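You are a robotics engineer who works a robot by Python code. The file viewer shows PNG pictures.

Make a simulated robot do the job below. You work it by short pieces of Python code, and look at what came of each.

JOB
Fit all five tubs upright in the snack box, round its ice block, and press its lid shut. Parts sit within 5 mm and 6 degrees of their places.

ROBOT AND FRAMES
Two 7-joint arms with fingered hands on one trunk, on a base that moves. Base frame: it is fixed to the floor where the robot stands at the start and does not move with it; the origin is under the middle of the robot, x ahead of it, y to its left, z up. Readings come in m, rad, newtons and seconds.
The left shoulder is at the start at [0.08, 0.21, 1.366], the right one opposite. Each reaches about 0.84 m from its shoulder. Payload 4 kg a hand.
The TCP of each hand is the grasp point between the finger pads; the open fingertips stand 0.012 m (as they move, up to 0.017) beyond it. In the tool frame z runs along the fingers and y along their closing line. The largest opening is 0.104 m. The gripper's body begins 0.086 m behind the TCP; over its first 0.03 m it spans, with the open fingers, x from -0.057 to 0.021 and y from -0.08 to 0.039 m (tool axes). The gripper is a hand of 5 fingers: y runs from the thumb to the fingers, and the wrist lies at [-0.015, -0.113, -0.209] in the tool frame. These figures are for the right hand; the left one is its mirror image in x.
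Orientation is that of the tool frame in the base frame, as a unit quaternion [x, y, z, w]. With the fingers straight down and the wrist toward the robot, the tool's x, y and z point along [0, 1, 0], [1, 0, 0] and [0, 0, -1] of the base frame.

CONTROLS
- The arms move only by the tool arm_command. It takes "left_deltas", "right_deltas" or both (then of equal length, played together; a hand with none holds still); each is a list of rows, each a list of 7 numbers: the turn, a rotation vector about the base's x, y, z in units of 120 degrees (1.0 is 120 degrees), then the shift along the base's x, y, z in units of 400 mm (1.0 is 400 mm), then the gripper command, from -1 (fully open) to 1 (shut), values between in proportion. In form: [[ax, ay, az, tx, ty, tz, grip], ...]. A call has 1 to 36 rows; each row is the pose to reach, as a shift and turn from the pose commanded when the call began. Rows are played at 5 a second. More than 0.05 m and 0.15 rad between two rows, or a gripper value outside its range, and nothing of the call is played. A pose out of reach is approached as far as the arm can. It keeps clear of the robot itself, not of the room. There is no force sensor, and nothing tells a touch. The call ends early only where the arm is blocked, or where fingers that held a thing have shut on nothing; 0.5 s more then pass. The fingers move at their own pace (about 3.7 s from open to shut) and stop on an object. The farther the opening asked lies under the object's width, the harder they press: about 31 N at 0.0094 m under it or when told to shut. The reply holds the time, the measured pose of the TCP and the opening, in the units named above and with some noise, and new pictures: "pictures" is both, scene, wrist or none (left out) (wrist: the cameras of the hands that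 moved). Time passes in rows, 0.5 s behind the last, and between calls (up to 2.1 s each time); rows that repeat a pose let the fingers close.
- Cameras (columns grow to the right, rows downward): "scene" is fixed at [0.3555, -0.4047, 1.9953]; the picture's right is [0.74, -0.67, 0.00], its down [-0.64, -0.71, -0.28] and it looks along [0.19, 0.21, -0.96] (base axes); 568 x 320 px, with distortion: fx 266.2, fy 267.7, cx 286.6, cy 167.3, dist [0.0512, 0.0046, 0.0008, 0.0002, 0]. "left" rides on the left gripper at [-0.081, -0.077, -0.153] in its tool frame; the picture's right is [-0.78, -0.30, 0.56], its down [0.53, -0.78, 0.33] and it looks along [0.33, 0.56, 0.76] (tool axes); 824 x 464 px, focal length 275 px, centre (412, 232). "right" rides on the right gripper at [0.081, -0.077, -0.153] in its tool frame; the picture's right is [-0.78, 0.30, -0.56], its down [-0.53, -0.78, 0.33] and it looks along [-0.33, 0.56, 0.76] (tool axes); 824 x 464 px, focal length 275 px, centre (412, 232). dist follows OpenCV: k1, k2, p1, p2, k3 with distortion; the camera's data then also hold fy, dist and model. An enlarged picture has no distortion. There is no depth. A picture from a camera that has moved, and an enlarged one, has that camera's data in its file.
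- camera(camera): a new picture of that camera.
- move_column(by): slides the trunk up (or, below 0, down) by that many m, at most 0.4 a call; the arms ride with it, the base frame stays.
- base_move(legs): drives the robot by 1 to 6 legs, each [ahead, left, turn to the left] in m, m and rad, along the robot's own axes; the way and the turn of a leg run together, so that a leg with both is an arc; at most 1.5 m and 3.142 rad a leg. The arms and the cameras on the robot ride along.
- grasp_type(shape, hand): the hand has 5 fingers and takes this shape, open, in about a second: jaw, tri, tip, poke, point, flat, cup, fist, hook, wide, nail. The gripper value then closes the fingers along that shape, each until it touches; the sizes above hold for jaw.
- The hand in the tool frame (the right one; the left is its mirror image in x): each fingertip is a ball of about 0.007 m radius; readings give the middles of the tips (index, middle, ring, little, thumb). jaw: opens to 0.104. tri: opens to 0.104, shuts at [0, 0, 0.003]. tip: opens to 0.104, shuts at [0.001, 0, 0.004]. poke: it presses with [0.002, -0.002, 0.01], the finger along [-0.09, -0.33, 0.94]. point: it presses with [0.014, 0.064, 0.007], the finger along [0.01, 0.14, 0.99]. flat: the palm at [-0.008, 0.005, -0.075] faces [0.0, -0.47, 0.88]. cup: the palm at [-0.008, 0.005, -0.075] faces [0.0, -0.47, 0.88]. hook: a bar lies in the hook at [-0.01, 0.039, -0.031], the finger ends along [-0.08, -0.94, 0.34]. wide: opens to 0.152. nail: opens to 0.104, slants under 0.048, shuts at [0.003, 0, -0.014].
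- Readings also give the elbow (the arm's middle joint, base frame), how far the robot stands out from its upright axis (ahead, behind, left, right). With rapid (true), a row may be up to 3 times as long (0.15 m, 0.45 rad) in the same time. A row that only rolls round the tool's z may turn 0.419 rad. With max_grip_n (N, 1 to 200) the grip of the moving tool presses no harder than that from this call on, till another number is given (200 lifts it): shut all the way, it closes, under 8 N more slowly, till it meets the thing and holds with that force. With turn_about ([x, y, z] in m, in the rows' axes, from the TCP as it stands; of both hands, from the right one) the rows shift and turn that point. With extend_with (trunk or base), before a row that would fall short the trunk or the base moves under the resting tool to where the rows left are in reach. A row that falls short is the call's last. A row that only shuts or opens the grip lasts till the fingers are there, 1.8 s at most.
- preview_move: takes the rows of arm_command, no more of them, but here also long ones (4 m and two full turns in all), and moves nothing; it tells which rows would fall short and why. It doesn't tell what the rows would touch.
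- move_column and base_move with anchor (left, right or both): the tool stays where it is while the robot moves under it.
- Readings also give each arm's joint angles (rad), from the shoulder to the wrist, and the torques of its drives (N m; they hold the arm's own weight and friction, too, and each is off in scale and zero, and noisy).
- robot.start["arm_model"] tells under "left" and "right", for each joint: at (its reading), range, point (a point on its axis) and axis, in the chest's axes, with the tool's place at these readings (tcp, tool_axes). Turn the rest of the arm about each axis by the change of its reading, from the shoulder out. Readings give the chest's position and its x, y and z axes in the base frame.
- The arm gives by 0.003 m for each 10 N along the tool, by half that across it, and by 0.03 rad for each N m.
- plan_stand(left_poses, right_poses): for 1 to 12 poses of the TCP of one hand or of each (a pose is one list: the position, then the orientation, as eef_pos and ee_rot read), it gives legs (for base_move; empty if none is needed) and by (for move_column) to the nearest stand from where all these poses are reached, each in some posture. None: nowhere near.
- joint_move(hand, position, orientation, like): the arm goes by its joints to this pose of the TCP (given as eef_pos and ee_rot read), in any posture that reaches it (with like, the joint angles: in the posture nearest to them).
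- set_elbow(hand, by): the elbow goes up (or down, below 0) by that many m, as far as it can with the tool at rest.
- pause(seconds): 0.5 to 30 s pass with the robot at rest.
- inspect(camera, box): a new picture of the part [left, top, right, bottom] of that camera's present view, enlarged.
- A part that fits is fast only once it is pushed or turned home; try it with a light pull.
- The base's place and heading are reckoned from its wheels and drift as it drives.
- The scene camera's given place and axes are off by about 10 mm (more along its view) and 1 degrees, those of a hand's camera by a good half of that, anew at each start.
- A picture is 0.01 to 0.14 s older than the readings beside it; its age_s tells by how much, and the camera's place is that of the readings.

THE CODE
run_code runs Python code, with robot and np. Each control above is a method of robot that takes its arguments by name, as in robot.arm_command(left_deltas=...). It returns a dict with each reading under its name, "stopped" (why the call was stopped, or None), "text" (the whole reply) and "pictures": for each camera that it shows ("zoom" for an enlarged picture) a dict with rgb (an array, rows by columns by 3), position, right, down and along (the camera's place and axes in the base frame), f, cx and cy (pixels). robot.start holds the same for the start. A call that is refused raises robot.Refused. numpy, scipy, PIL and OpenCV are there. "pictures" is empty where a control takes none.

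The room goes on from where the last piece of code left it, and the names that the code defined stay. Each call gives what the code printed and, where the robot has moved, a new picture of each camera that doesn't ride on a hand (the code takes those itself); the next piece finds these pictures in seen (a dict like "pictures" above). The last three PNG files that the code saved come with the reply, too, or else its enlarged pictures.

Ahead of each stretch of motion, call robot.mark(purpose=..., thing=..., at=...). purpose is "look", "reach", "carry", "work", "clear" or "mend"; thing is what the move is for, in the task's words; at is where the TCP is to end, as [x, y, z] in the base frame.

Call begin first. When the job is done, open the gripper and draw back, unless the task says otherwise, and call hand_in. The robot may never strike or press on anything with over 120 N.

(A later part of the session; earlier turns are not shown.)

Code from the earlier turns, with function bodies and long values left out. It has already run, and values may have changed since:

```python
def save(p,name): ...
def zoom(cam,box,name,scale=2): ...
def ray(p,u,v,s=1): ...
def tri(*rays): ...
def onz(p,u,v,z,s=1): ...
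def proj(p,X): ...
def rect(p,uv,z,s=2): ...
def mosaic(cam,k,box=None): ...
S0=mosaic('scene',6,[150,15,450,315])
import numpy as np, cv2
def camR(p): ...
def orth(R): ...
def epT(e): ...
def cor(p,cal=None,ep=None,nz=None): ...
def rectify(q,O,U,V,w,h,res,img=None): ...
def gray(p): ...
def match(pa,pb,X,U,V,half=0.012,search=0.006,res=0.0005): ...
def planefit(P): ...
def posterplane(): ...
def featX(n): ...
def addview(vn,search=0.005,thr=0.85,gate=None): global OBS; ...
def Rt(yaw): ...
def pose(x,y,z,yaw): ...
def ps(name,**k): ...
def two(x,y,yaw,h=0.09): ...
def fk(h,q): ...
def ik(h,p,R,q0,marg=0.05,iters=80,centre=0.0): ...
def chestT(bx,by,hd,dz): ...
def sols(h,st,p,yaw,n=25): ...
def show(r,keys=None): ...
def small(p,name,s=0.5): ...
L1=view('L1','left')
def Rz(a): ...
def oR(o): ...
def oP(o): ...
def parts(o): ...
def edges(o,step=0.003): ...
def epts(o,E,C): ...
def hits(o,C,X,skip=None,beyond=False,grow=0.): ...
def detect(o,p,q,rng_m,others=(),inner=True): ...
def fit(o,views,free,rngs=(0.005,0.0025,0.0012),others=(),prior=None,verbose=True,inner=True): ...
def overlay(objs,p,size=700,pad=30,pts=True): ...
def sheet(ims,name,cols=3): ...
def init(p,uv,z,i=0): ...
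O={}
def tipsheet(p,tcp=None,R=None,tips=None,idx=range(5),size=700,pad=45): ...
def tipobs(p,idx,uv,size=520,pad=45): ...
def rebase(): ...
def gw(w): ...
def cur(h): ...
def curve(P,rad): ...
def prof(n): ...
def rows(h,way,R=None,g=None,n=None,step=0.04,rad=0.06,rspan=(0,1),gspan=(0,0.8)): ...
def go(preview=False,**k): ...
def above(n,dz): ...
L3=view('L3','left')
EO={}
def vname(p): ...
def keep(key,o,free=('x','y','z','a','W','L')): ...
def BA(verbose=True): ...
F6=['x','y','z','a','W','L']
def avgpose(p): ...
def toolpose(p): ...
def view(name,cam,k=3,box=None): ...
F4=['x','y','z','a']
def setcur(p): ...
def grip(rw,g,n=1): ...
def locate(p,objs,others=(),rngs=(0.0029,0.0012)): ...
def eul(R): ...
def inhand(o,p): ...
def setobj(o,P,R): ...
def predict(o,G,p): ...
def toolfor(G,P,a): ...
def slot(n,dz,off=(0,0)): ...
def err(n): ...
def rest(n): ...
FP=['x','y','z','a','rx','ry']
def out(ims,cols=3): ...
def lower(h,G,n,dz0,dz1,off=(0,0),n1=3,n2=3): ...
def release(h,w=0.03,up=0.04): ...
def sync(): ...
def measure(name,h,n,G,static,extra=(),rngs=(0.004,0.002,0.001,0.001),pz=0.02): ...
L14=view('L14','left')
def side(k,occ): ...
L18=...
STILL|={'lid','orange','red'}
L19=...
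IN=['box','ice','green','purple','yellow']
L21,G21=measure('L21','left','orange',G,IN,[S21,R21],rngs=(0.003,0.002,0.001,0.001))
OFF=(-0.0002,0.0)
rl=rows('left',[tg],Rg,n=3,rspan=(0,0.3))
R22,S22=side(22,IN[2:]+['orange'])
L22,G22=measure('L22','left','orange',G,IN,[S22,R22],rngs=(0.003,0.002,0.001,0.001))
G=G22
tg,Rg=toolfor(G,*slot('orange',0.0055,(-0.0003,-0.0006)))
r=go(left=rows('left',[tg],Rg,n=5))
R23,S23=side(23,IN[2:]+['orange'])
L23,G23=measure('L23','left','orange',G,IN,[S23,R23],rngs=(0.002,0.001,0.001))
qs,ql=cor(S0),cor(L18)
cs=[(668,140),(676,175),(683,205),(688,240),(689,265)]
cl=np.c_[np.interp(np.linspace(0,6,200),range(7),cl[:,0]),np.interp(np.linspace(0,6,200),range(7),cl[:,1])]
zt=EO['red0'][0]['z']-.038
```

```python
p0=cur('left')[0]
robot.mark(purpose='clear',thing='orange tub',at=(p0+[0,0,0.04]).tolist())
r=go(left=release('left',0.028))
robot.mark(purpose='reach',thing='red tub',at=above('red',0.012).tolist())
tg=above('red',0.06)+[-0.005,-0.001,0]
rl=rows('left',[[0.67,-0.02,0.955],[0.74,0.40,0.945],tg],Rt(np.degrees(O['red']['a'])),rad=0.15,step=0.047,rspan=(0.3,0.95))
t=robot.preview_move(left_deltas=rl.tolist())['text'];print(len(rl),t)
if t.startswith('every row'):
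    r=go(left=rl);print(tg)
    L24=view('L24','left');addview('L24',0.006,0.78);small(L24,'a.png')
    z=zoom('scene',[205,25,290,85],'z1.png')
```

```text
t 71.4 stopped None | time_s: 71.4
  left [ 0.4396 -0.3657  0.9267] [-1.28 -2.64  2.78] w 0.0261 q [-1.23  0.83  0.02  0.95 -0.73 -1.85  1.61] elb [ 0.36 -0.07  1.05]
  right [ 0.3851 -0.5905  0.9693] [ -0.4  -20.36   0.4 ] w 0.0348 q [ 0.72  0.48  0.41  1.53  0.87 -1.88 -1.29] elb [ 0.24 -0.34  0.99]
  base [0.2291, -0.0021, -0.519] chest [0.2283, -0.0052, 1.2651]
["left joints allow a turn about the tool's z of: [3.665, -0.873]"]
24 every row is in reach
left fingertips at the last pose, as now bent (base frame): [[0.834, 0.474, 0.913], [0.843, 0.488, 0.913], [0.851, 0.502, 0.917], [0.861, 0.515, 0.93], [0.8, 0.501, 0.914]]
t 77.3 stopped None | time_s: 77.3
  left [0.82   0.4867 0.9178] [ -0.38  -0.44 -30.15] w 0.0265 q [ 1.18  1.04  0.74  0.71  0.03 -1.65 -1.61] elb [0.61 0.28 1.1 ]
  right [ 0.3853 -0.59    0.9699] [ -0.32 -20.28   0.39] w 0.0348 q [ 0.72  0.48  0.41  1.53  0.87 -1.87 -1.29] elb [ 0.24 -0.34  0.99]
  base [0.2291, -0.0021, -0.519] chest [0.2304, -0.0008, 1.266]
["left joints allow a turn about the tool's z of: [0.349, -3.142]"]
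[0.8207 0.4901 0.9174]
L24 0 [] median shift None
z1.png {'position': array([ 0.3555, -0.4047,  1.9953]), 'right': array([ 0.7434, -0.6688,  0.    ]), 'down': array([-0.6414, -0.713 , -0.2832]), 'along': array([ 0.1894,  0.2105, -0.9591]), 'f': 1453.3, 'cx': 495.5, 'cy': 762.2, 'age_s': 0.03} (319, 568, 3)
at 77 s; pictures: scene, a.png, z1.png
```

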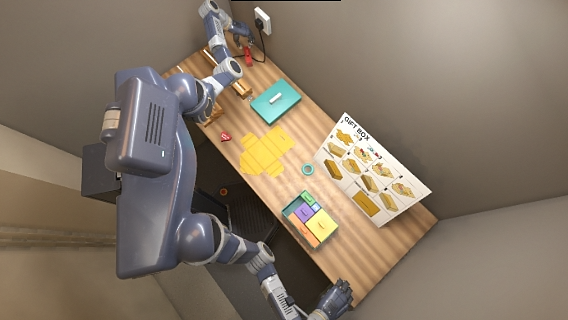

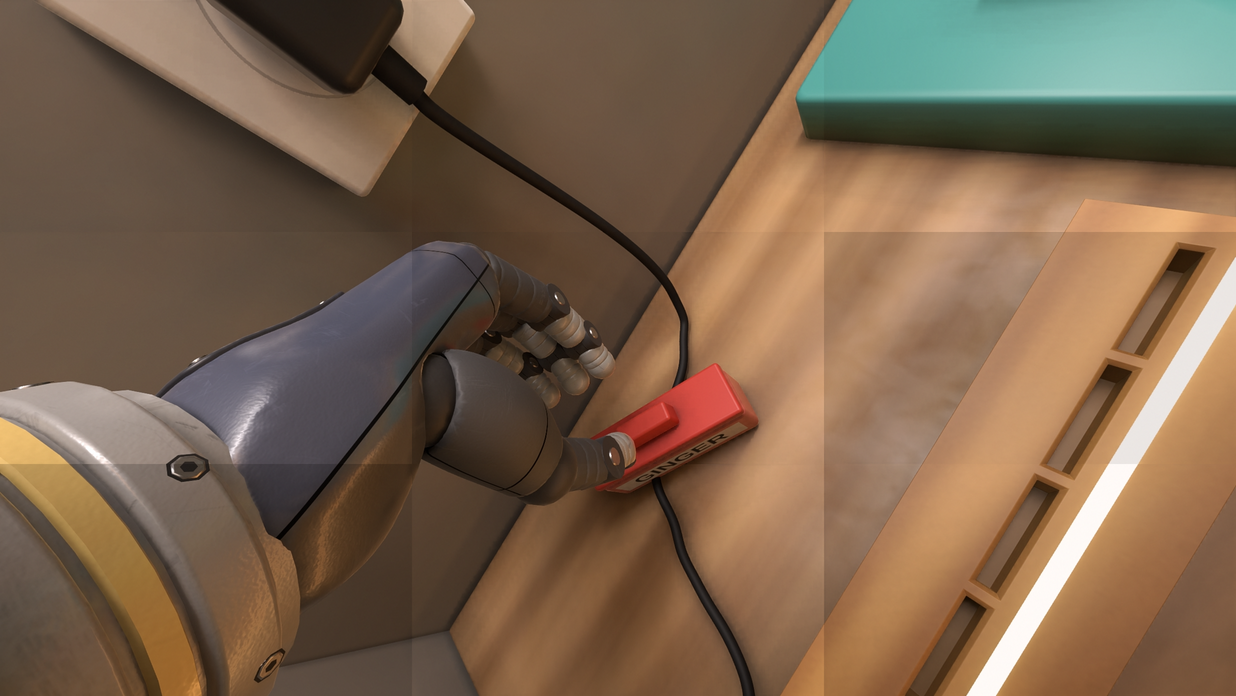

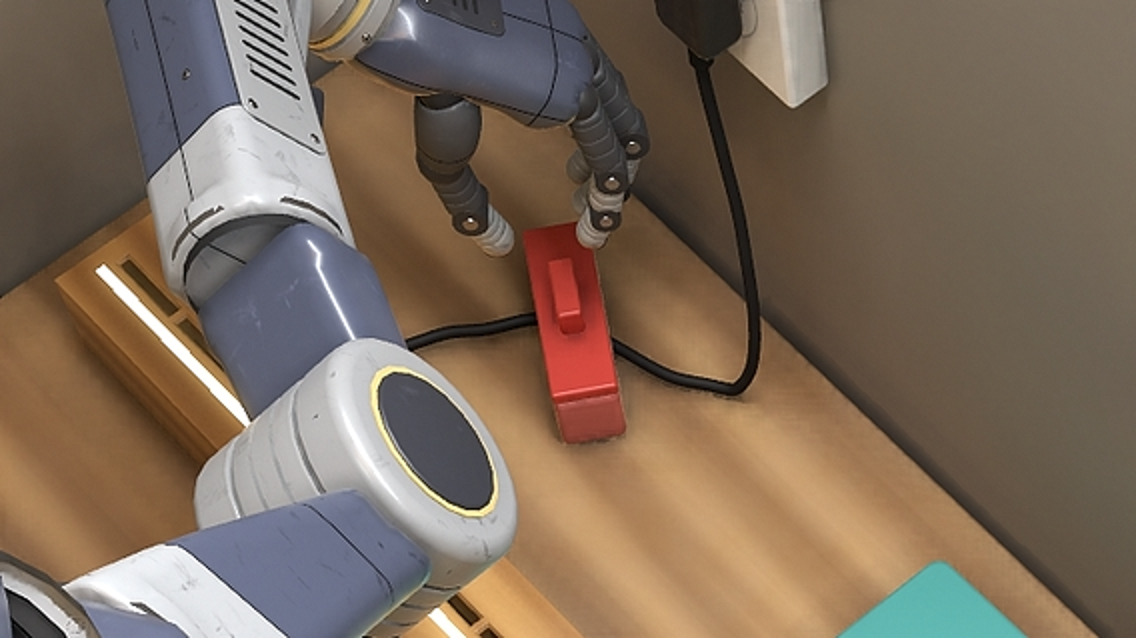

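```python
locate(L24,[O['red']]);print(toolpose(L24)[0])
setcur(L24);tg=above('red',0.0118)
rl=rows('left',[tg],Rt(np.degrees(O['red']['a'])),n=6);rl[:,3:5]=np.minimum(1,prof(6)*2)[:,None]*rl[-1,3:5];rl=grip(rl,1.0,1)
t=robot.preview_move(left_deltas=rl.tolist())['text'];print(t)
if t.startswith('every row'):
    r=go(left=rl,max_grip_n=18);print(tg,r['left_fingertips'])
    L25=view('L25','left');locate(L25,[]);STILL.discard('red')
    fit(O['red'],[L25],['x','y','a'],(0.004,0.002,0.001));G25=inhand(O['red'],L25)
    pp=dict(O['red']);fit(pp,[L25],FP,(0.0012,0.001),prior=dict(rx=.03,ry=.03));inhand(pp,L25)
    S25=view('S25','scene',6,[262,175,357,262]);O['orange'].update(rx=0,ry=0);IN=['box','ice','green','purple','yellow','orange']
    for n in IN[2:]:
        O[n]['z']=O['box']['z']+0.006;fit(O[n],[S25],['x','y','a'],(0.0012,0.001),[O[k] for k in IN if k!=n],verbose=False);err(n)
    out([overlay([pp],L25,800,pad=120),overlay([O[k] for k in IN],S25,800)],2)
```

```text
locate L24 [-0.001   0.0017  0.0003 -0.0006 -0.0005  0.0012] [(0, 0), (80, 0.21)]
[0.8201 0.4893 0.9178]
every row is in reach
left fingertips at the last pose, as now bent (base frame): [[0.84, 0.476, 0.865], [0.849, 0.49, 0.865], [0.857, 0.504, 0.869], [0.866, 0.517, 0.882], [0.806, 0.502, 0.866]]
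t 79.8 stopped None | time_s: 79.8
  left [0.8255 0.4906 0.8706] [ -0.3    0.17 -30.16] w 0.0115 q [ 1.23  1.03  0.73  0.54  0.03 -1.49 -1.66] elb [0.6  0.29 1.1 ]
  right [ 0.385  -0.5902  0.9697] [ -0.32 -20.28   0.39] w 0.0348 q [ 0.72  0.48  0.41  1.53  0.87 -1.87 -1.29] elb [ 0.24 -0.34  0.99]
  base [0.2291, -0.0021, -0.519] chest [0.23, -0.0009, 1.266]
["left joints allow a turn about the tool's z of: [0.175, -2.967]"]
[0.8257 0.4911 0.8692] [[-0.0062, 0.0135, 0.0044], [0.0111, 0.0137, 0.003], [0.0276, 0.0089, 0.0006], [0.0434, 0.0108, -0.013], [-0.0005, -0.013, 0.0025]]
locate L25 [0. 0. 0. 0. 0. 0.] [(0, 0)]
red x=0.8246 y=0.4901 a=-31.62 | [(78, 0.65)]
tool [0.8253 0.4906 0.8701] [ -0.33   0.11 -30.15] in hand [-0.0003 -0.0007 -0.0127] [ 0.33 -0.1  -1.47]
red x=0.8247 y=0.4899 z=0.8583 a=-32.03 rx=0.72 ry=1.13 | [(78, 0.26)]
tool [0.8253 0.4906 0.8701] [ -0.33   0.11 -30.15] in hand [-0.0002 -0.0009 -0.0118] [ 0.34  1.24 -1.87]
green top off mm [ 0.5 -1.2  6. ] bottom off mm [  0.5  -1.2 -32. ] yaw 0.04 tilt [0. 0.]
purple top off mm [-1.  0.  6.] bottom off mm [ -1.   0. -32.] yaw -0.16 tilt [0. 0.]
yellow top off mm [ 1.4 -1.3  6. ] bottom off mm [  1.4  -1.3 -32. ] yaw 0.02 tilt [0. 0.]
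orange top off mm [-0.8 -0.4  6. ] bottom off mm [ -0.8  -0.4 -32. ] yaw -0.02 tilt [0. 0.]
at 80 s; pictures: scene, o21.png
```

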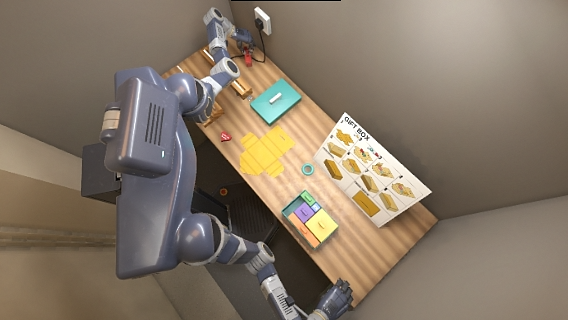

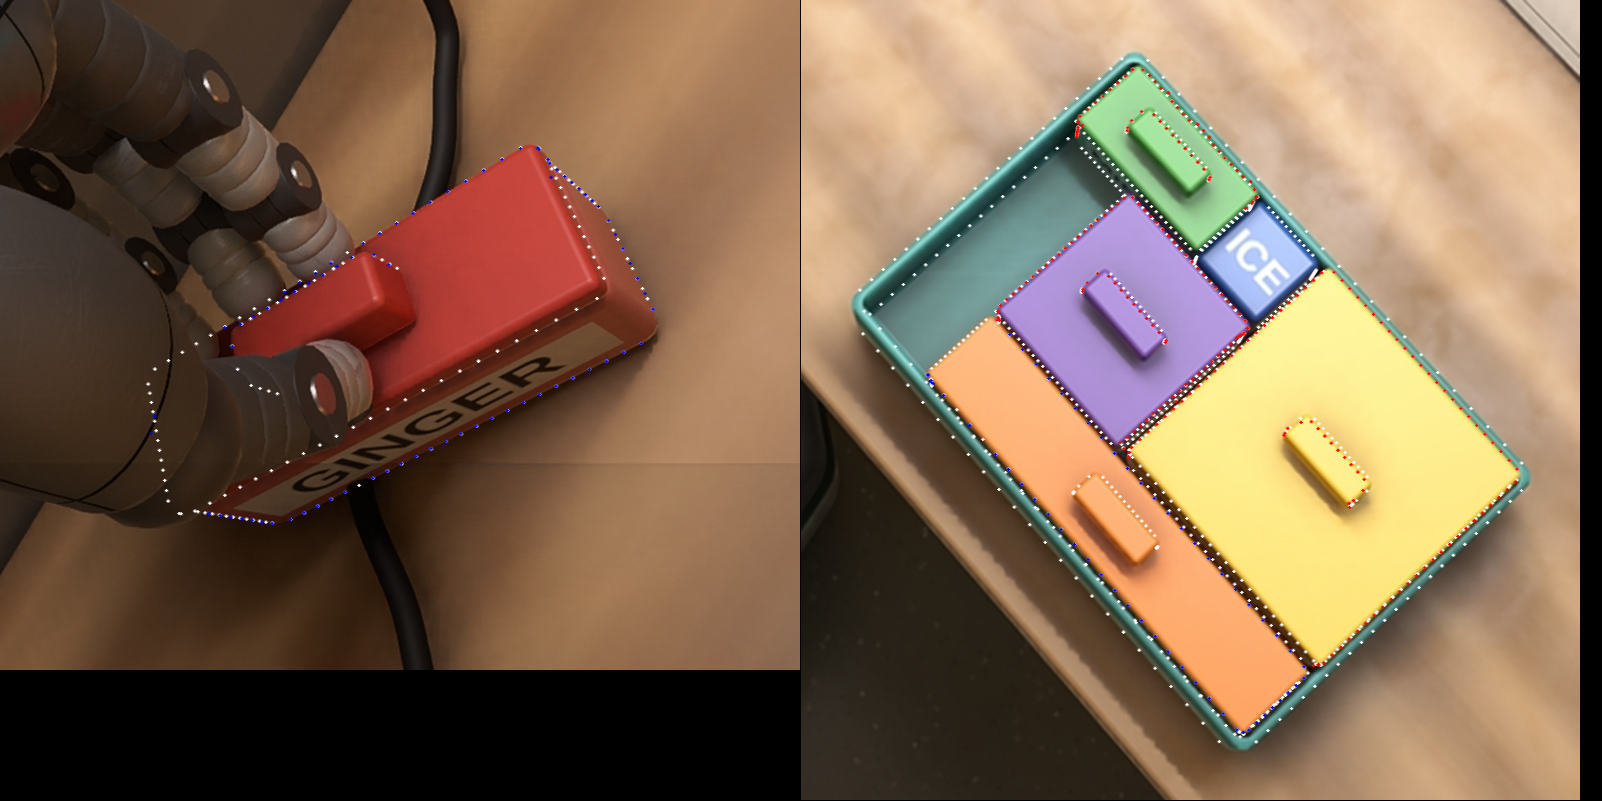

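```python
G=G25;setcur(L25);OFF=(0.0,0.0)
tg,Rg=toolfor(G,*slot('red',0.038+0.02,OFF));p0=cur('left')[0]
rl=rows('left',[[p0[0],p0[1],0.94],[0.75,0.41,0.95],[0.68,0.0,0.955],[tg[0],tg[1],0.968],tg],Rg,rspan=(0.25,0.88),step=0.043,rad=0.06)
a=np.zeros((1,7));a[0,5]=0.001/0.4;a[0,6]=1;rl=np.vstack([a,rl])
print(len(rl),rl[:7,3:6]*.4)
t=robot.preview_move(left_deltas=rl.tolist())['text'];print(t)
if t.startswith('every row'):
    robot.mark(purpose='carry',thing='red tub',at=toolfor(G,*slot('red',0.006))[0].tolist())
    r=go(left=rl);print(tg,r['left_fingertips'])
    R26,S26=side(26,IN[2:])
    L26,G26=measure('L26','left','red',G,IN,[S26,R26],rngs=(0.006,0.004,0.002,0.001,0.001))
    out([overlay([O['red'],O['box']],p,640,pad=40) for p in(L26,R26,S26)],3)
```

```text
26 [[ 0.      0.      0.001 ]
 [ 0.      0.      0.007 ]
 [-0.0002 -0.0002  0.028 ]
 [-0.0097 -0.0104  0.0593]
 [-0.0358 -0.0383  0.0746]
 [-0.0611 -0.0716  0.0779]
 [-0.0781 -0.1098  0.0799]]
every row is in reach
left fingertips at the last pose, as now bent (base frame): [[0.471, -0.278, 0.934], [0.488, -0.278, 0.936], [0.504, -0.273, 0.938], [0.52, -0.274, 0.951], [0.476, -0.252, 0.936]]
t 86.2 stopped None | time_s: 86.2
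  left [ 0.477  -0.2636  0.9382] [ -0.22   0.35 -88.05] w 0.0078 q [-0.39  0.29 -0.43  1.87  0.22 -1.49 -0.11] elb [0.45 0.09 0.98]
  right [ 0.3857 -0.5909  0.9696] [ -0.4  -20.36   0.4 ] w 0.0348 q [ 0.72  0.48  0.41  1.53  0.87 -1.88 -1.29] elb [ 0.24 -0.34  0.99]
  base [0.2291, -0.0021, -0.519] chest [0.2282, -0.0033, 1.2665]
["left joints allow a turn about the tool's z of: [3.316, -1.396]"]
[ 0.477  -0.2653  0.94  ] [[-0.0052, 0.0118, 0.004], [0.011, 0.013, 0.0029], [0.0267, 0.0069, -0.0001], [0.0432, 0.0082, -0.0129], [-0.0005, -0.0091, 0.0024]]
R26 34 ['ice'] median shift [0.0006 0.0013]
locate R26 [-0.0008  0.0005 -0.0005 -0.0006 -0.0008  0.    ] [(68, 0.08), (4, 0.29)]
L26 13 [] median shift [0.0005 0.0005]
locate L26 [ 0.0004  0.0007 -0.0005 -0.0003  0.      0.0015] [(26, 0.3), (2, 0.19)]
red top off mm [-0.2  2.7 56.4] bottom off mm [ 0.   2.9 18.4] yaw 0.13 tilt [ 0.35 -0.26]
red x=0.4759 y=-0.2649 z=0.9253 a=-90.43 rx=3.39 ry=-0.28 | [(81, 0.32), (49, 0.33), (16, 0.43)]
tool [ 0.4768 -0.2627  0.9384] [ -0.06   0.44 -88.14] in hand [ 0.0024 -0.0009 -0.0131] [ 0.33  2.95 -2.29]
red top off mm [-0.3  0.  56. ] bottom off mm [-0.1  2.3 18.1] yaw -0.69 tilt [ 3.39 -0.28]
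at 86 s; pictures: scene, o22.png
```

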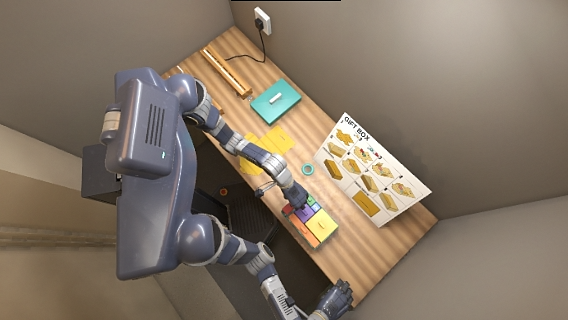

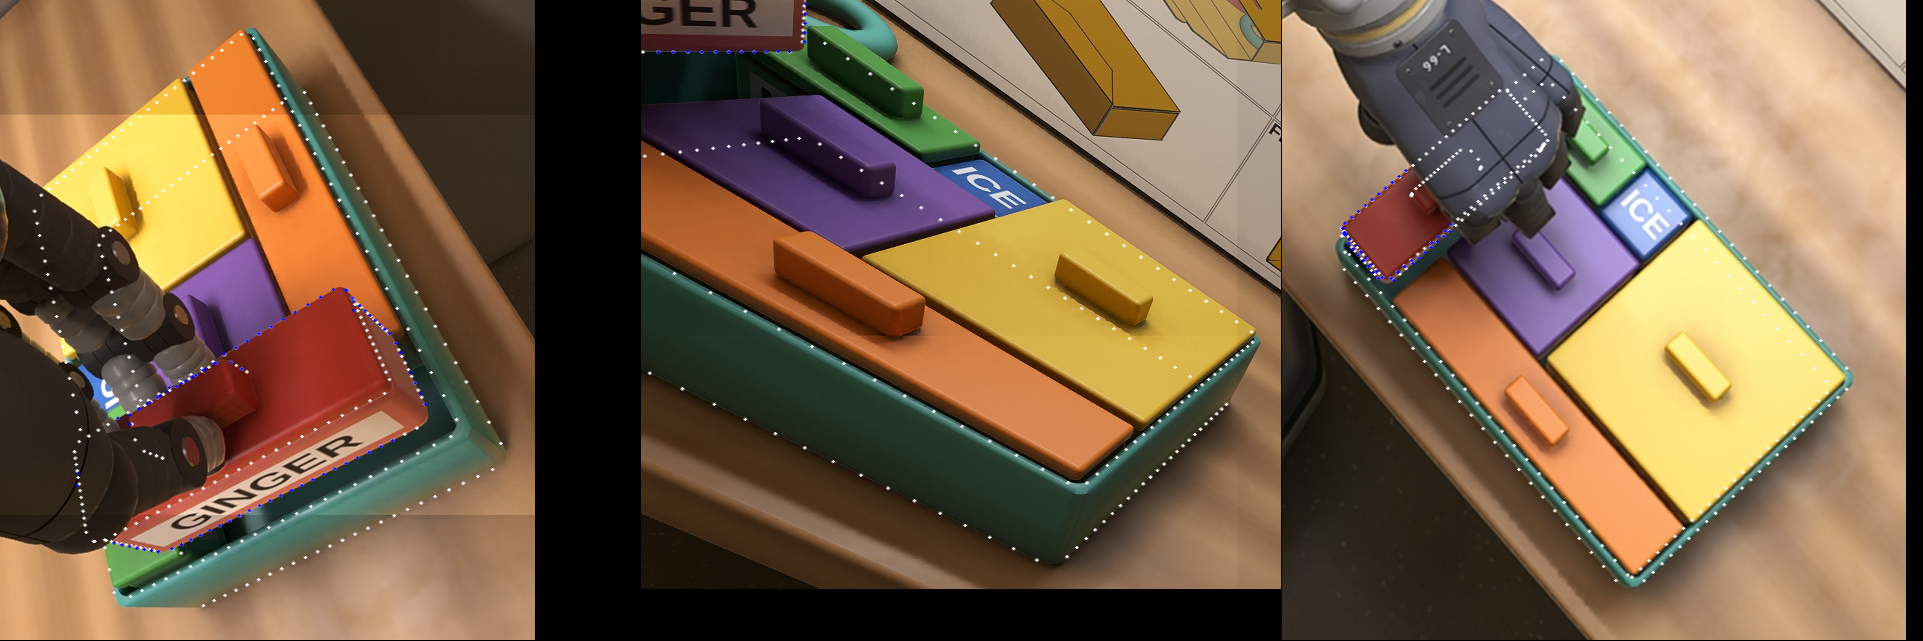

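```python
O['box']['len']=1
locate(L26,[O['box']],[O[k] for k in IN[1:]+['red']],rngs=(0.0012,0.001))
fit(O['red'],[L26,S26,R26],FP,(0.0012,0.001),[O[k] for k in IN],prior=dict(rx=.03,ry=.03));G=inhand(O['red'],L26);err('red')
setcur(L26);OFF=(0.0002,0.0002)
tg,Rg=toolfor(G,*slot('red',0.0465,OFF))
r=go(left=rows('left',[tg],Rg,n=4,rspan=(0,0.8)));print(tg,r['left_fingertips'],r['left_joint torques'])
R27,S27=side(27,IN[2:])
L27,G27=measure('L27','left','red',G,IN,[S27,R27],rngs=(0.003,0.002,0.001,0.001))
out([overlay([O['red']],p,560,pad=40) for p in(L27,S27)],2)
```

```text
locate L26 [ 0.0004  0.0007 -0.0004 -0.0003  0.0001  0.0015] [(26, 0.29), (3, 0.21)]
red x=0.4759 y=-0.2649 z=0.9253 a=-90.43 rx=3.40 ry=-0.28 | [(81, 0.29), (50, 0.33), (16, 0.44)]
tool [ 0.4768 -0.2626  0.9384] [ -0.06   0.44 -88.14] in hand [ 0.0024 -0.0009 -0.0131] [ 0.33  2.97 -2.28]
red top off mm [-0.3  0.  56. ] bottom off mm [-0.1  2.3 18.1] yaw -0.7 tilt [ 3.4  -0.28]
t 87.5 stopped None | time_s: 87.5
  left [ 0.4776 -0.2642  0.9285] [ -0.41  -2.86 -87.24] w 0.0078 q [-0.37  0.21 -0.43  1.89  0.21 -1.39 -0.14] elb [0.44 0.11 0.97]
  right [ 0.3858 -0.5911  0.9694] [ -0.4  -20.36   0.4 ] w 0.0348 q [ 0.72  0.48  0.41  1.53  0.87 -1.87 -1.29] elb [ 0.24 -0.34  0.99]
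  base [0.2291, -0.0021, -0.519] chest [0.2283, -0.0034, 1.2665]
["left joints allow a turn about the tool's z of: [3.491, -1.571]"]
[ 0.4773 -0.2617  0.9288] [[-0.0052, 0.0118, 0.004], [0.011, 0.013, 0.0029], [0.0267, 0.0069, -0.0001], [0.0432, 0.0082, -0.0129], [-0.0005, -0.0091, 0.0024]] [-0.04, 6.47, -0.03, 5.3, 0.09, 1.09, -0.15]
R27 34 ['ice'] median shift [0.0006 0.0011]
locate R27 [-0.0007  0.0006 -0.0005 -0.0005 -0.0011  0.0002] [(68, 0.07), (4, 0.25)]
L27 12 [] median shift [ 0.0021 -0.0002]
locate L27 [-0.0004  0.0012 -0.001  -0.001  -0.0004  0.0004] [(24, 0.26), (2, 0.11)]
red top off mm [ 0.8 -0.4 46.4] bottom off mm [ 0.9 -0.3  8.4] yaw 0.12 tilt [ 0.11 -0.1 ]
red x=0.4770 y=-0.2651 z=0.9162 a=-89.74 rx=-0.04 ry=0.07 | [(80, 0.18), (37, 0.28), (18, 0.8)]
tool [ 0.4779 -0.2623  0.9287] [ -0.34  -2.85 -87.32] in hand [ 0.0021 -0.0009 -0.0127] [ 0.16  2.82 -2.41]
red top off mm [ 0.8 -0.1 46.9] bottom off mm [ 0.8 -0.1  8.9] yaw -0.0 tilt [-0.04  0.07]
at 87 s; pictures: scene, o23.png
```

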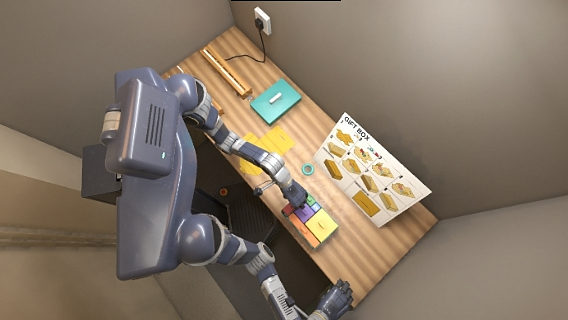

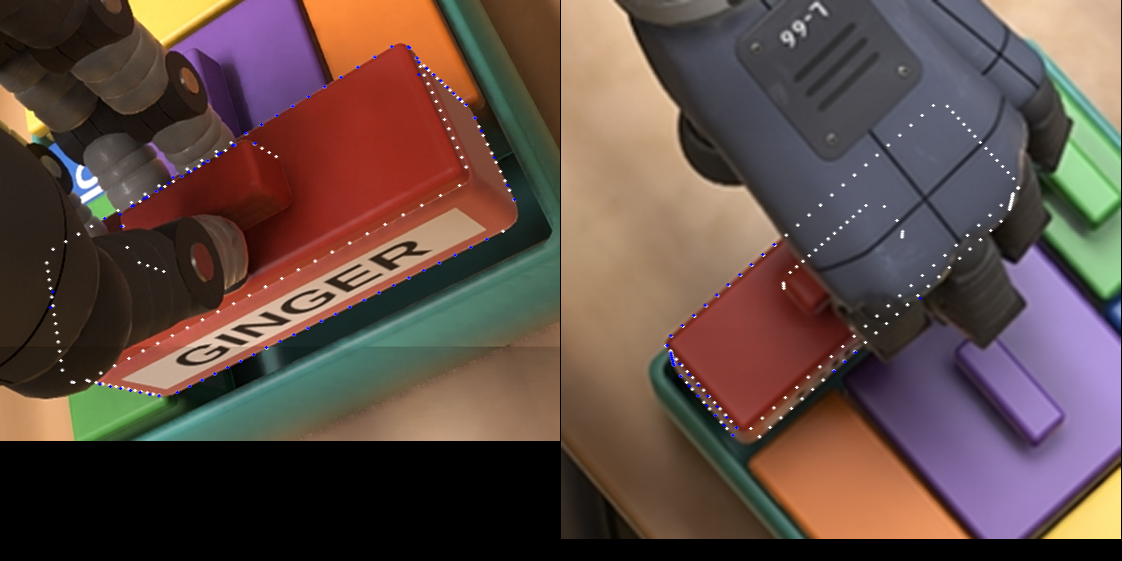

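```python
G=G27;setcur(L27);OFF=(0.0002,0.0002)
tg,Rg=toolfor(G,*slot('red',0.032,OFF))
rl=rows('left',[tg],Rg,n=3,rspan=(0,0.3));rl[:,3:5]=rl[-1,3:5]
r=go(left=rl);print(tg,r['left_fingertips'],r['left_joint torques'])
R28,S28=side(28,IN[2:])
L28,G28=measure('L28','left','red',G,IN,[S28,R28],rngs=(0.003,0.002,0.001,0.001))
out([overlay([O['red']],p,560,pad=40) for p in(L28,S28)],2)
```

```text
t 88.3 stopped None | time_s: 88.3
  left [ 0.4758 -0.263   0.913 ] [ -0.41  -2.97 -87.47] w 0.0078 q [-0.37  0.18 -0.43  1.86  0.2  -1.34 -0.16] elb [0.43 0.12 0.97]
  right [ 0.3858 -0.5909  0.9695] [ -0.4  -20.36   0.4 ] w 0.0348 q [ 0.72  0.48  0.41  1.53  0.87 -1.87 -1.29] elb [ 0.24 -0.34  0.99]
  base [0.2291, -0.0021, -0.519] chest [0.2282, -0.0032, 1.2665]
["left joints allow a turn about the tool's z of: [3.491, -1.571]"]
[ 0.4772 -0.262   0.9138] [[-0.0052, 0.0118, 0.004], [0.011, 0.013, 0.0029], [0.0267, 0.0069, -0.0001], [0.0432, 0.0082, -0.0129], [-0.0005, -0.0091, 0.0024]] [0.22, 6.3, 0.45, 5.35, 0.11, 1.07, -0.15]
R28 34 ['ice'] median shift [0.0007 0.0011]
locate R28 [-0.0008  0.0006 -0.0006 -0.0005 -0.001   0.0001] [(68, 0.07), (4, 0.24)]
L28 11 [] median shift [0.003  0.0005]
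locate L28 [-0.0007  0.0015 -0.0002 -0.0015 -0.0002  0.0003] [(22, 0.26), (2, 1.63)]
red top off mm [ 0.3  0.8 32. ] bottom off mm [ 0.3  0.8 -6. ] yaw -0.12 tilt [-0.03  0.06]
red x=0.4764 y=-0.2642 z=0.9012 a=-89.64 rx=0.13 ry=0.19 | [(60, 0.43), (37, 0.4), (10, 0.7)]
tool [ 0.4774 -0.2614  0.9138] [ -0.34  -2.85 -87.43] in hand [ 0.0021 -0.001  -0.0128] [ 0.03  2.99 -2.2 ]
red top off mm [ 0.3  0.8 31.9] bottom off mm [ 0.2  0.9 -6.1] yaw 0.1 tilt [0.13 0.19]
at 88 s; pictures: scene, o24.png
```

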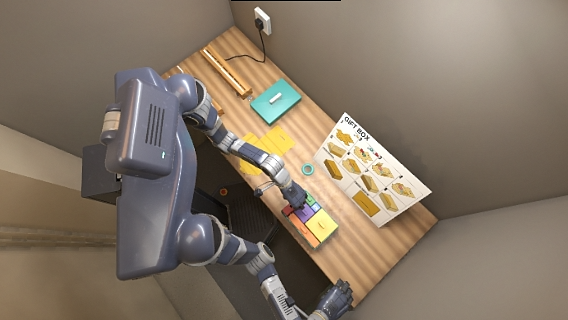

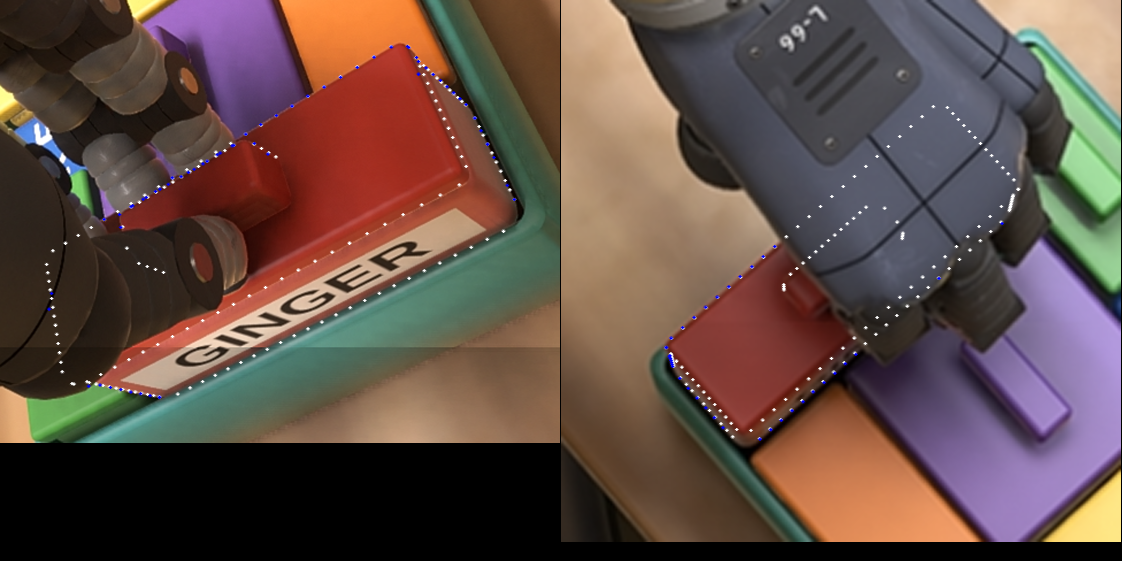

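```python
G=G28;setcur(L28);tg,Rg=toolfor(G,*slot('red',0.0055,(0.0002,0.0004)))
r=go(left=rows('left',[tg],Rg,n=5));print(tg,r['left_fingertips'],r['left_joint torques'])
R29,S29=side(29,IN[2:])
L29,G29=measure('L29','left','red',G,IN,[S29,R29],rngs=(0.002,0.001,0.001))
out([overlay([O['red']],p,560,pad=60) for p in(L29,R29)],2)
```

```text
t 89.6 stopped None | time_s: 89.6
  left [ 0.4767 -0.2634  0.8878] [  0.04  -3.33 -87.36] w 0.0079 q [-0.36  0.13 -0.43  1.82  0.19 -1.24 -0.19] elb [0.42 0.13 0.97]
  right [ 0.3857 -0.5909  0.9695] [ -0.4  -20.36   0.4 ] w 0.0348 q [ 0.72  0.48  0.41  1.53  0.87 -1.87 -1.29] elb [ 0.24 -0.34  0.99]
  base [0.2291, -0.0021, -0.519] chest [0.2281, -0.0032, 1.2665]
["left joints allow a turn about the tool's z of: [3.316, -1.745]"]
[ 0.4772 -0.2618  0.8874] [[-0.0052, 0.0118, 0.004], [0.011, 0.013, 0.0029], [0.0267, 0.0069, -0.0001], [0.0432, 0.0082, -0.0129], [0.0008, -0.0093, 0.0017]] [-0.27, 6.58, 0.32, 4.93, 0.15, 0.95, -0.1]
R29 34 ['ice'] median shift [0.0006 0.0012]
locate R29 [-0.0007  0.0006 -0.0004 -0.0005 -0.0009 -0.    ] [(68, 0.09), (6, 0.22)]
L29 13 [] median shift [0.0016 0.0004]
locate L29 [-0.      0.001  -0.0008 -0.0009  0.      0.0006] [(26, 0.24), (1, 0.73)]
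red top off mm [-0.1 -0.4  6. ] bottom off mm [  0.1  -0.5 -32. ] yaw 0.15 tilt [-0.23 -0.23]
red x=0.4762 y=-0.2651 z=0.8759 a=-89.83 rx=-0.48 ry=0.31 | [(41, 0.43), (19, 0.27), (2, 0.03)]
tool [ 0.4769 -0.2625  0.888 ] [  0.07  -3.22 -87.39] in hand [ 0.0018 -0.0008 -0.0122] [-0.52  2.74 -2.44]
red top off mm [ 0.  -0.1  6.6] bottom off mm [ -0.2  -0.4 -31.3] yaw -0.09 tilt [-0.48  0.31]
at 90 s; pictures: scene, o25.png
```

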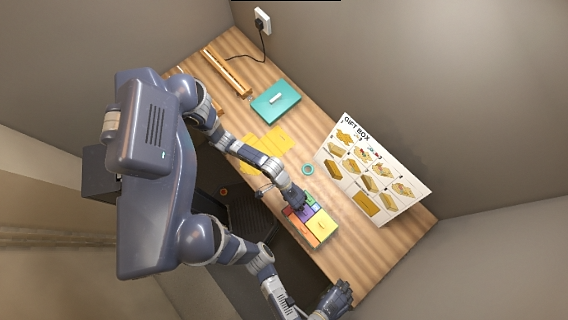

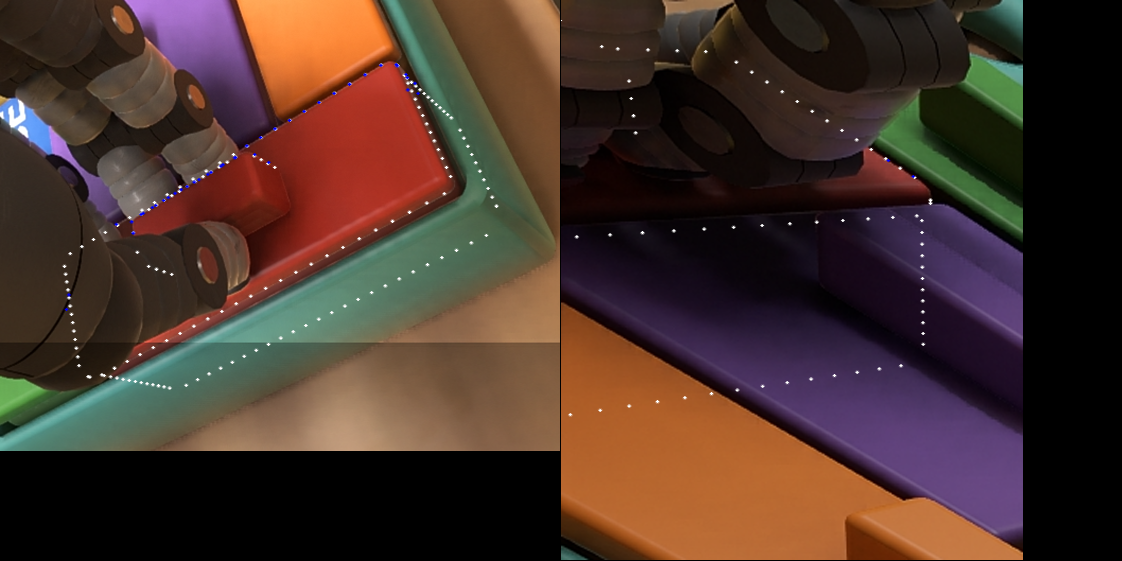

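```python
src=open('lib4.py').read()
src=src.replace("""        return [((0,0,-o['H']/2),(o['W']/2,o['L']/2,o['H']/2),o['r']),
                ((0,0,o['hh']/2-.002),(o['hw']/2,o['hl']/2,o['hh']/2+.002),o['rh'])]""","""        return [((0,0,-o['H']/2+.001),(o['W']/2,o['L']/2,o['H']/2-.001),o['r']),
                ((0,0,-o['H']+.004),(o['W']/2,o['L']/2,.004),o['rb']),
                ((0,0,o['hh']/2),(o['hw']/2,o['hl']/2,o['hh']/2),o['rh'])]""")
src=src.replace("                    for u in np.linspace(-1,1,n)","""                    if o['kind']=='lid':
                        up=s2 if ax==0 else (s1 if ax==1 else 0)
                        if (pi==0 and up<0) or (pi==1 and up>=0) or (pi==2 and up<0): continue
                    for u in np.linspace(-1,1,n)""")
src=src.replace("0.005 if o['kind'] in('box',) else","0.005 if (o['kind']=='box' or (o['kind']=='lid' and pi==1)) else")
src=src.replace("    if o['kind']=='tub': ok&=","    if o['kind']=='lid':\n        own=np.zeros(len(E),bool);ok=sil&((X-C)@q['along']>0.05)\n        for t in others: ok&=~hits(t,C,X,grow=0.0)\n    if o['kind']=='tub': ok&=")
src=src.replace("        gr=np.zeros(len(ss))","        if o['kind']=='lid' and E[i,0]==2: isob=(hsv[:,1]<0.3)&(hsv[:,2]>0.35)\n        gr=np.zeros(len(ss))")
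open('lib4.py','w').write(src);exec(src)
O['lid'].update(W=0.151,L=0.219,H=0.037,z=zt+0.037,r=0.004,rb=0.0015,hh=0.022,hw=0.016,hl=0.07,rh=0.003,smin=0.3)
VL=[S0,L1,L3,L14,L18,L19,L24]
fit(O['lid'],VL,F6+['H','hh'],(0.0025,0.0012));fit(O['lid'],VL,F6+['H','r','hh','hw','hl','rh','rb'],(0.0012,0.001,0.001),prior=dict(rb=.001))
out([overlay([O['lid']],p,640) for p in(S0,L18,L3)])
```

```text
lid x=0.7607 y=0.1882 z=0.8564 a=-88.90 W=0.1504 L=0.2183 H=0.0381 hh=0.0230 | [(139, 0.35), (66, 0.31), (57, 0.24), (35, 0.43), (84, 0.41), (26, 2.56), (40, 0.18)]
lid x=0.7607 y=0.1881 z=0.8567 a=-88.84 W=0.1507 L=0.2183 H=0.0349 r=0.0045 hh=0.0236 hw=0.0164 hl=0.0706 rh=0.0050 rb=-0.0037 | [(134, 0.23), (62, 0.21), (54, 0.23), (34, 0.35), (85, 0.15), (14, 2.6), (38, 0.24)]
at 90 s; pictures: o26.png
```

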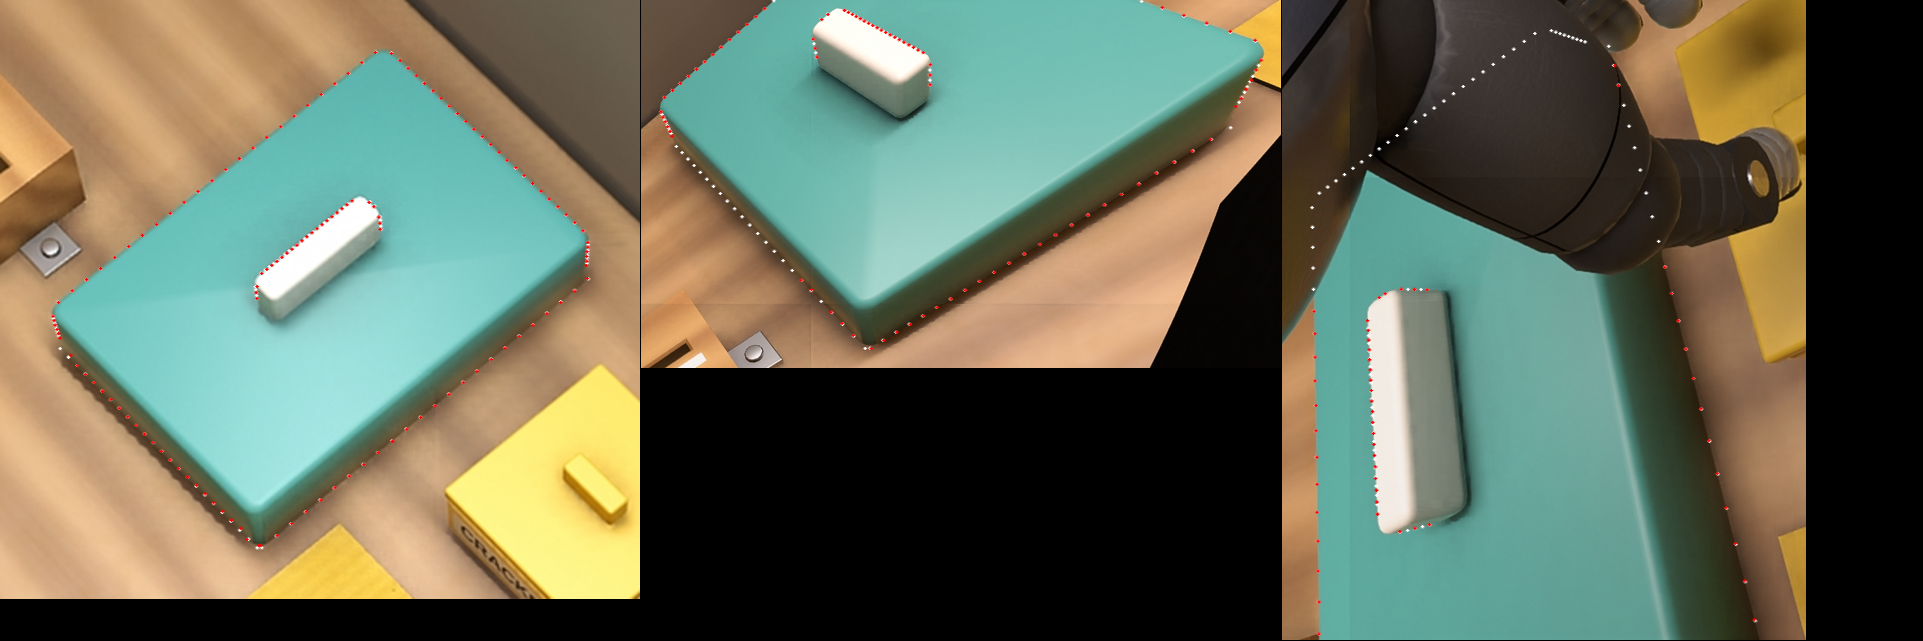

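```python
O['lid'].update(rb=0.0005,H=0.038)
p0=cur('left')[0]
robot.mark(purpose='clear',thing='red tub',at=(p0+[0,0,0.04]).tolist())
r=go(left=release('left',0.022))
la=np.degrees(O['lid']['a'])
for dz in (0.06,0.013):
    tg=above('lid',dz)
    rl=rows('left',[[0.68,0.0,0.94],tg],Rt(la),gw(0.04),rad=0.15,step=0.047)
    print(robot.preview_move(left_deltas=rl.tolist())['text'])
for dzt in(-0.1,-0.05,0):
  for z in (0.87,0.92,0.95):
    s=sols('left',(0.229,-0.003,-0.519,dzt),(0.761,0.188,z),la,30)
    s=sorted(s,key=lambda a:-a[0]);print(dzt,z,len(s),[(round(b[0],2),b[1].round(2).tolist(),b[2].round(2).tolist()) for b in s[:1]+[b for b in s if b[1][0]>0][:1]])
```

```text
t 91.7 stopped None | time_s: 91.7
  left [ 0.4752 -0.2638  0.928 ] [ -0.07  -3.21 -87.36] w 0.0226 q [-0.38  0.2  -0.43  1.89  0.2  -1.38 -0.14] elb [0.44 0.11 0.97]
  right [ 0.3857 -0.5909  0.9696] [ -0.4  -20.36   0.4 ] w 0.0348 q [ 0.72  0.48  0.41  1.53  0.87 -1.88 -1.29] elb [ 0.24 -0.34  0.99]
  base [0.2291, -0.0021, -0.519] chest [0.2281, -0.0032, 1.2665]
["left joints allow a turn about the tool's z of: [3.491, -1.571]"]
every row is in reach
left fingertips at the last pose, as now bent (base frame): [[0.756, 0.17, 0.912], [0.773, 0.17, 0.912], [0.789, 0.17, 0.916], [0.805, 0.169, 0.929], [0.762, 0.207, 0.914]]
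every row is in reach
left fingertips at the last pose, as now bent (base frame): [[0.756, 0.17, 0.865], [0.773, 0.17, 0.865], [0.789, 0.17, 0.869], [0.805, 0.169, 0.882], [0.762, 0.207, 0.867]]
-0.1 0.87 29 [(np.float64(0.32), [-1.55, -0.72, 2.01, 1.34, 1.28, -1.63, -1.49], [0.48, 0.32, 1.03]), (np.float64(0.3), [1.56, 0.68, -1.06, 1.34, 1.24, -1.66, -1.5], [0.48, 0.31, 1.03])]
-0.1 0.92 29 [(np.float64(0.32), [-1.55, -0.81, 2.02, 1.43, 1.37, -1.68, -1.37], [0.49, 0.34, 1.05]), (np.float64(0.3), [1.57, 1.58, -2.09, 1.43, -0.72, 0.95, 1.52], [0.54, 0.41, 1.28])]
-0.1 0.95 29 [(np.float64(0.33), [1.53, 1.73, -2.17, 1.47, -0.53, 0.93, 1.46], [0.54, 0.4, 1.32]), (np.float64(0.33), [1.53, 1.73, -2.17, 1.47, -0.53, 0.93, 1.46], [0.54, 0.4, 1.32])]
-0.05 0.87 28 [(np.float64(0.37), [1.5, 0.59, -0.97, 1.22, 1.12, -1.62, -1.63], [0.47, 0.28, 1.06]), (np.float64(0.37), [1.5, 0.59, -0.97, 1.22, 1.12, -1.62, -1.63], [0.47, 0.28, 1.06])]
-0.05 0.92 29 [(np.float64(0.3), [-1.57, -0.69, 2.06, 1.34, 1.25, -1.66, -1.49], [0.48, 0.31, 1.08]), (np.float64(0.3), [1.57, 0.69, -1.08, 1.34, 1.25, -1.65, -1.49], [0.48, 0.31, 1.08])]
-0.05 0.95 29 [(np.float64(0.3), [1.57, 0.73, -1.06, 1.39, 1.28, -1.7, -1.43], [0.48, 0.32, 1.09]), (np.float64(0.3), [1.57, 0.73, -1.06, 1.39, 1.28, -1.7, -1.43], [0.48, 0.32, 1.09])]
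0 0.87 29 [(np.float64(0.34), [1.16, 0.44, -0.38, 1.07, 0.78, -1.67, -1.86], [0.49, 0.21, 1.09]), (np.float64(0.34), [1.16, 0.44, -0.38, 1.07, 0.78, -1.67, -1.86], [0.49, 0.21, 1.09])]
0 0.92 28 [(np.float64(0.34), [-1.53, -0.72, 1.87, 1.22, 1.33, -1.48, -1.58], [0.47, 0.32, 1.14]), (np.float64(0.33), [1.43, 0.54, -0.82, 1.22, 1.02, -1.68, -1.66], [0.48, 0.26, 1.1])]
0 0.95 29 [(np.float64(0.36), [-1.5, -0.8, 1.82, 1.29, 1.41, -1.49, -1.5], [0.48, 0.34, 1.15]), (np.float64(0.34), [1.52, 0.62, -0.98, 1.29, 1.16, -1.67, -1.56], [0.48, 0.29, 1.12])]
at 92 s; pictures: scene
```

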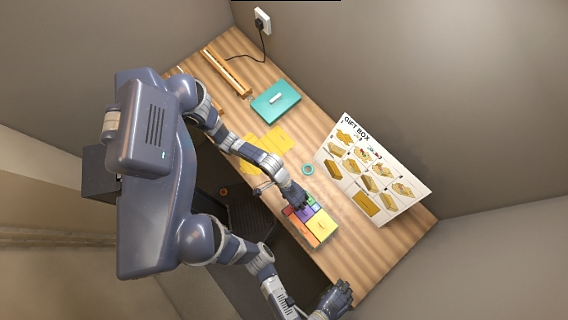

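```python
robot.mark(purpose='reach',thing='lid',at=above('lid',0.013).tolist())
tg=above('lid',0.06)
r=go(left=rows('left',[[0.68,0.0,0.94],tg],Rt(la),gw(0.04),rad=0.15,step=0.047));print(tg)
L30=view('L30','left');addview('L30',0.005,0.78);locate(L30,[O['lid']]);print(toolpose(L30)[0])
IN=['box','ice','green','purple','yellow','orange','red'];O['red'].update(rx=0,ry=0)
R30,S30=side(30,IN[2:])
for n in IN[2:]:
    fit(O[n],[S30,R30],F4,(0.0012,0.001),[O[k] for k in IN if k!=n],verbose=False,prior=dict(z=.002));err(n)
out([overlay([O['lid']],L30,640,pad=60),overlay([O['box']],S30,640),overlay([O['box']],R30,640)],3)
```

```text
t 95.5 stopped None | time_s: 95.5
  left [0.763  0.1905 0.9168] [ -0.12  -0.11 -89.08] w 0.0373 q [ 1.26  0.58 -0.48  1.41  0.97 -1.97 -1.51] elb [0.5  0.25 1.01]
  right [ 0.3846 -0.5893  0.9684] [ -0.49 -20.28   0.42] w 0.0348 q [ 0.72  0.48  0.41  1.53  0.87 -1.88 -1.29] elb [ 0.24 -0.34  0.99]
  base [0.2291, -0.0021, -0.519] chest [0.2298, -0.002, 1.2662]
["left joints allow a turn about the tool's z of: [2.094, -2.967]"]
[0.7607 0.1881 0.9167]
L30 8 ['k0', 'k1', 'k4', 'k7', 'k10', 'k11', 'screw'] median shift [-0.0015 -0.0017]
locate L30 [-0.0016  0.0025 -0.0007 -0.0002  0.0025 -0.0011] [(14, 0.69), (103, 1.63)]
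[0.7647 0.1919 0.9168]
R30 34 ['ice'] median shift [-0.0008  0.0011]
locate R30 [ 0.0003  0.0005  0.0006 -0.001  -0.0007 -0.0001] [(68, 0.15), (4, 0.1)]
green top off mm [ 0.6 -1.2  6.2] bottom off mm [  0.6  -1.2 -31.8] yaw -0.45 tilt [0. 0.]
purple top off mm [-1.1 -1.   6.1] bottom off mm [ -1.1  -1.  -31.9] yaw -0.35 tilt [0. 0.]
yellow top off mm [ 1.2 -1.2  6. ] bottom off mm [  1.2  -1.2 -32. ] yaw -0.0 tilt [0. 0.]
orange top off mm [-0.9 -0.   5.8] bottom off mm [ -0.9  -0.  -32.2] yaw -0.05 tilt [0. 0.]
red top off mm [ 0.3 -0.   5.8] bottom off mm [  0.3  -0.  -32.2] yaw 0.01 tilt [0. 0.]
at 96 s; pictures: scene, o27.png
```

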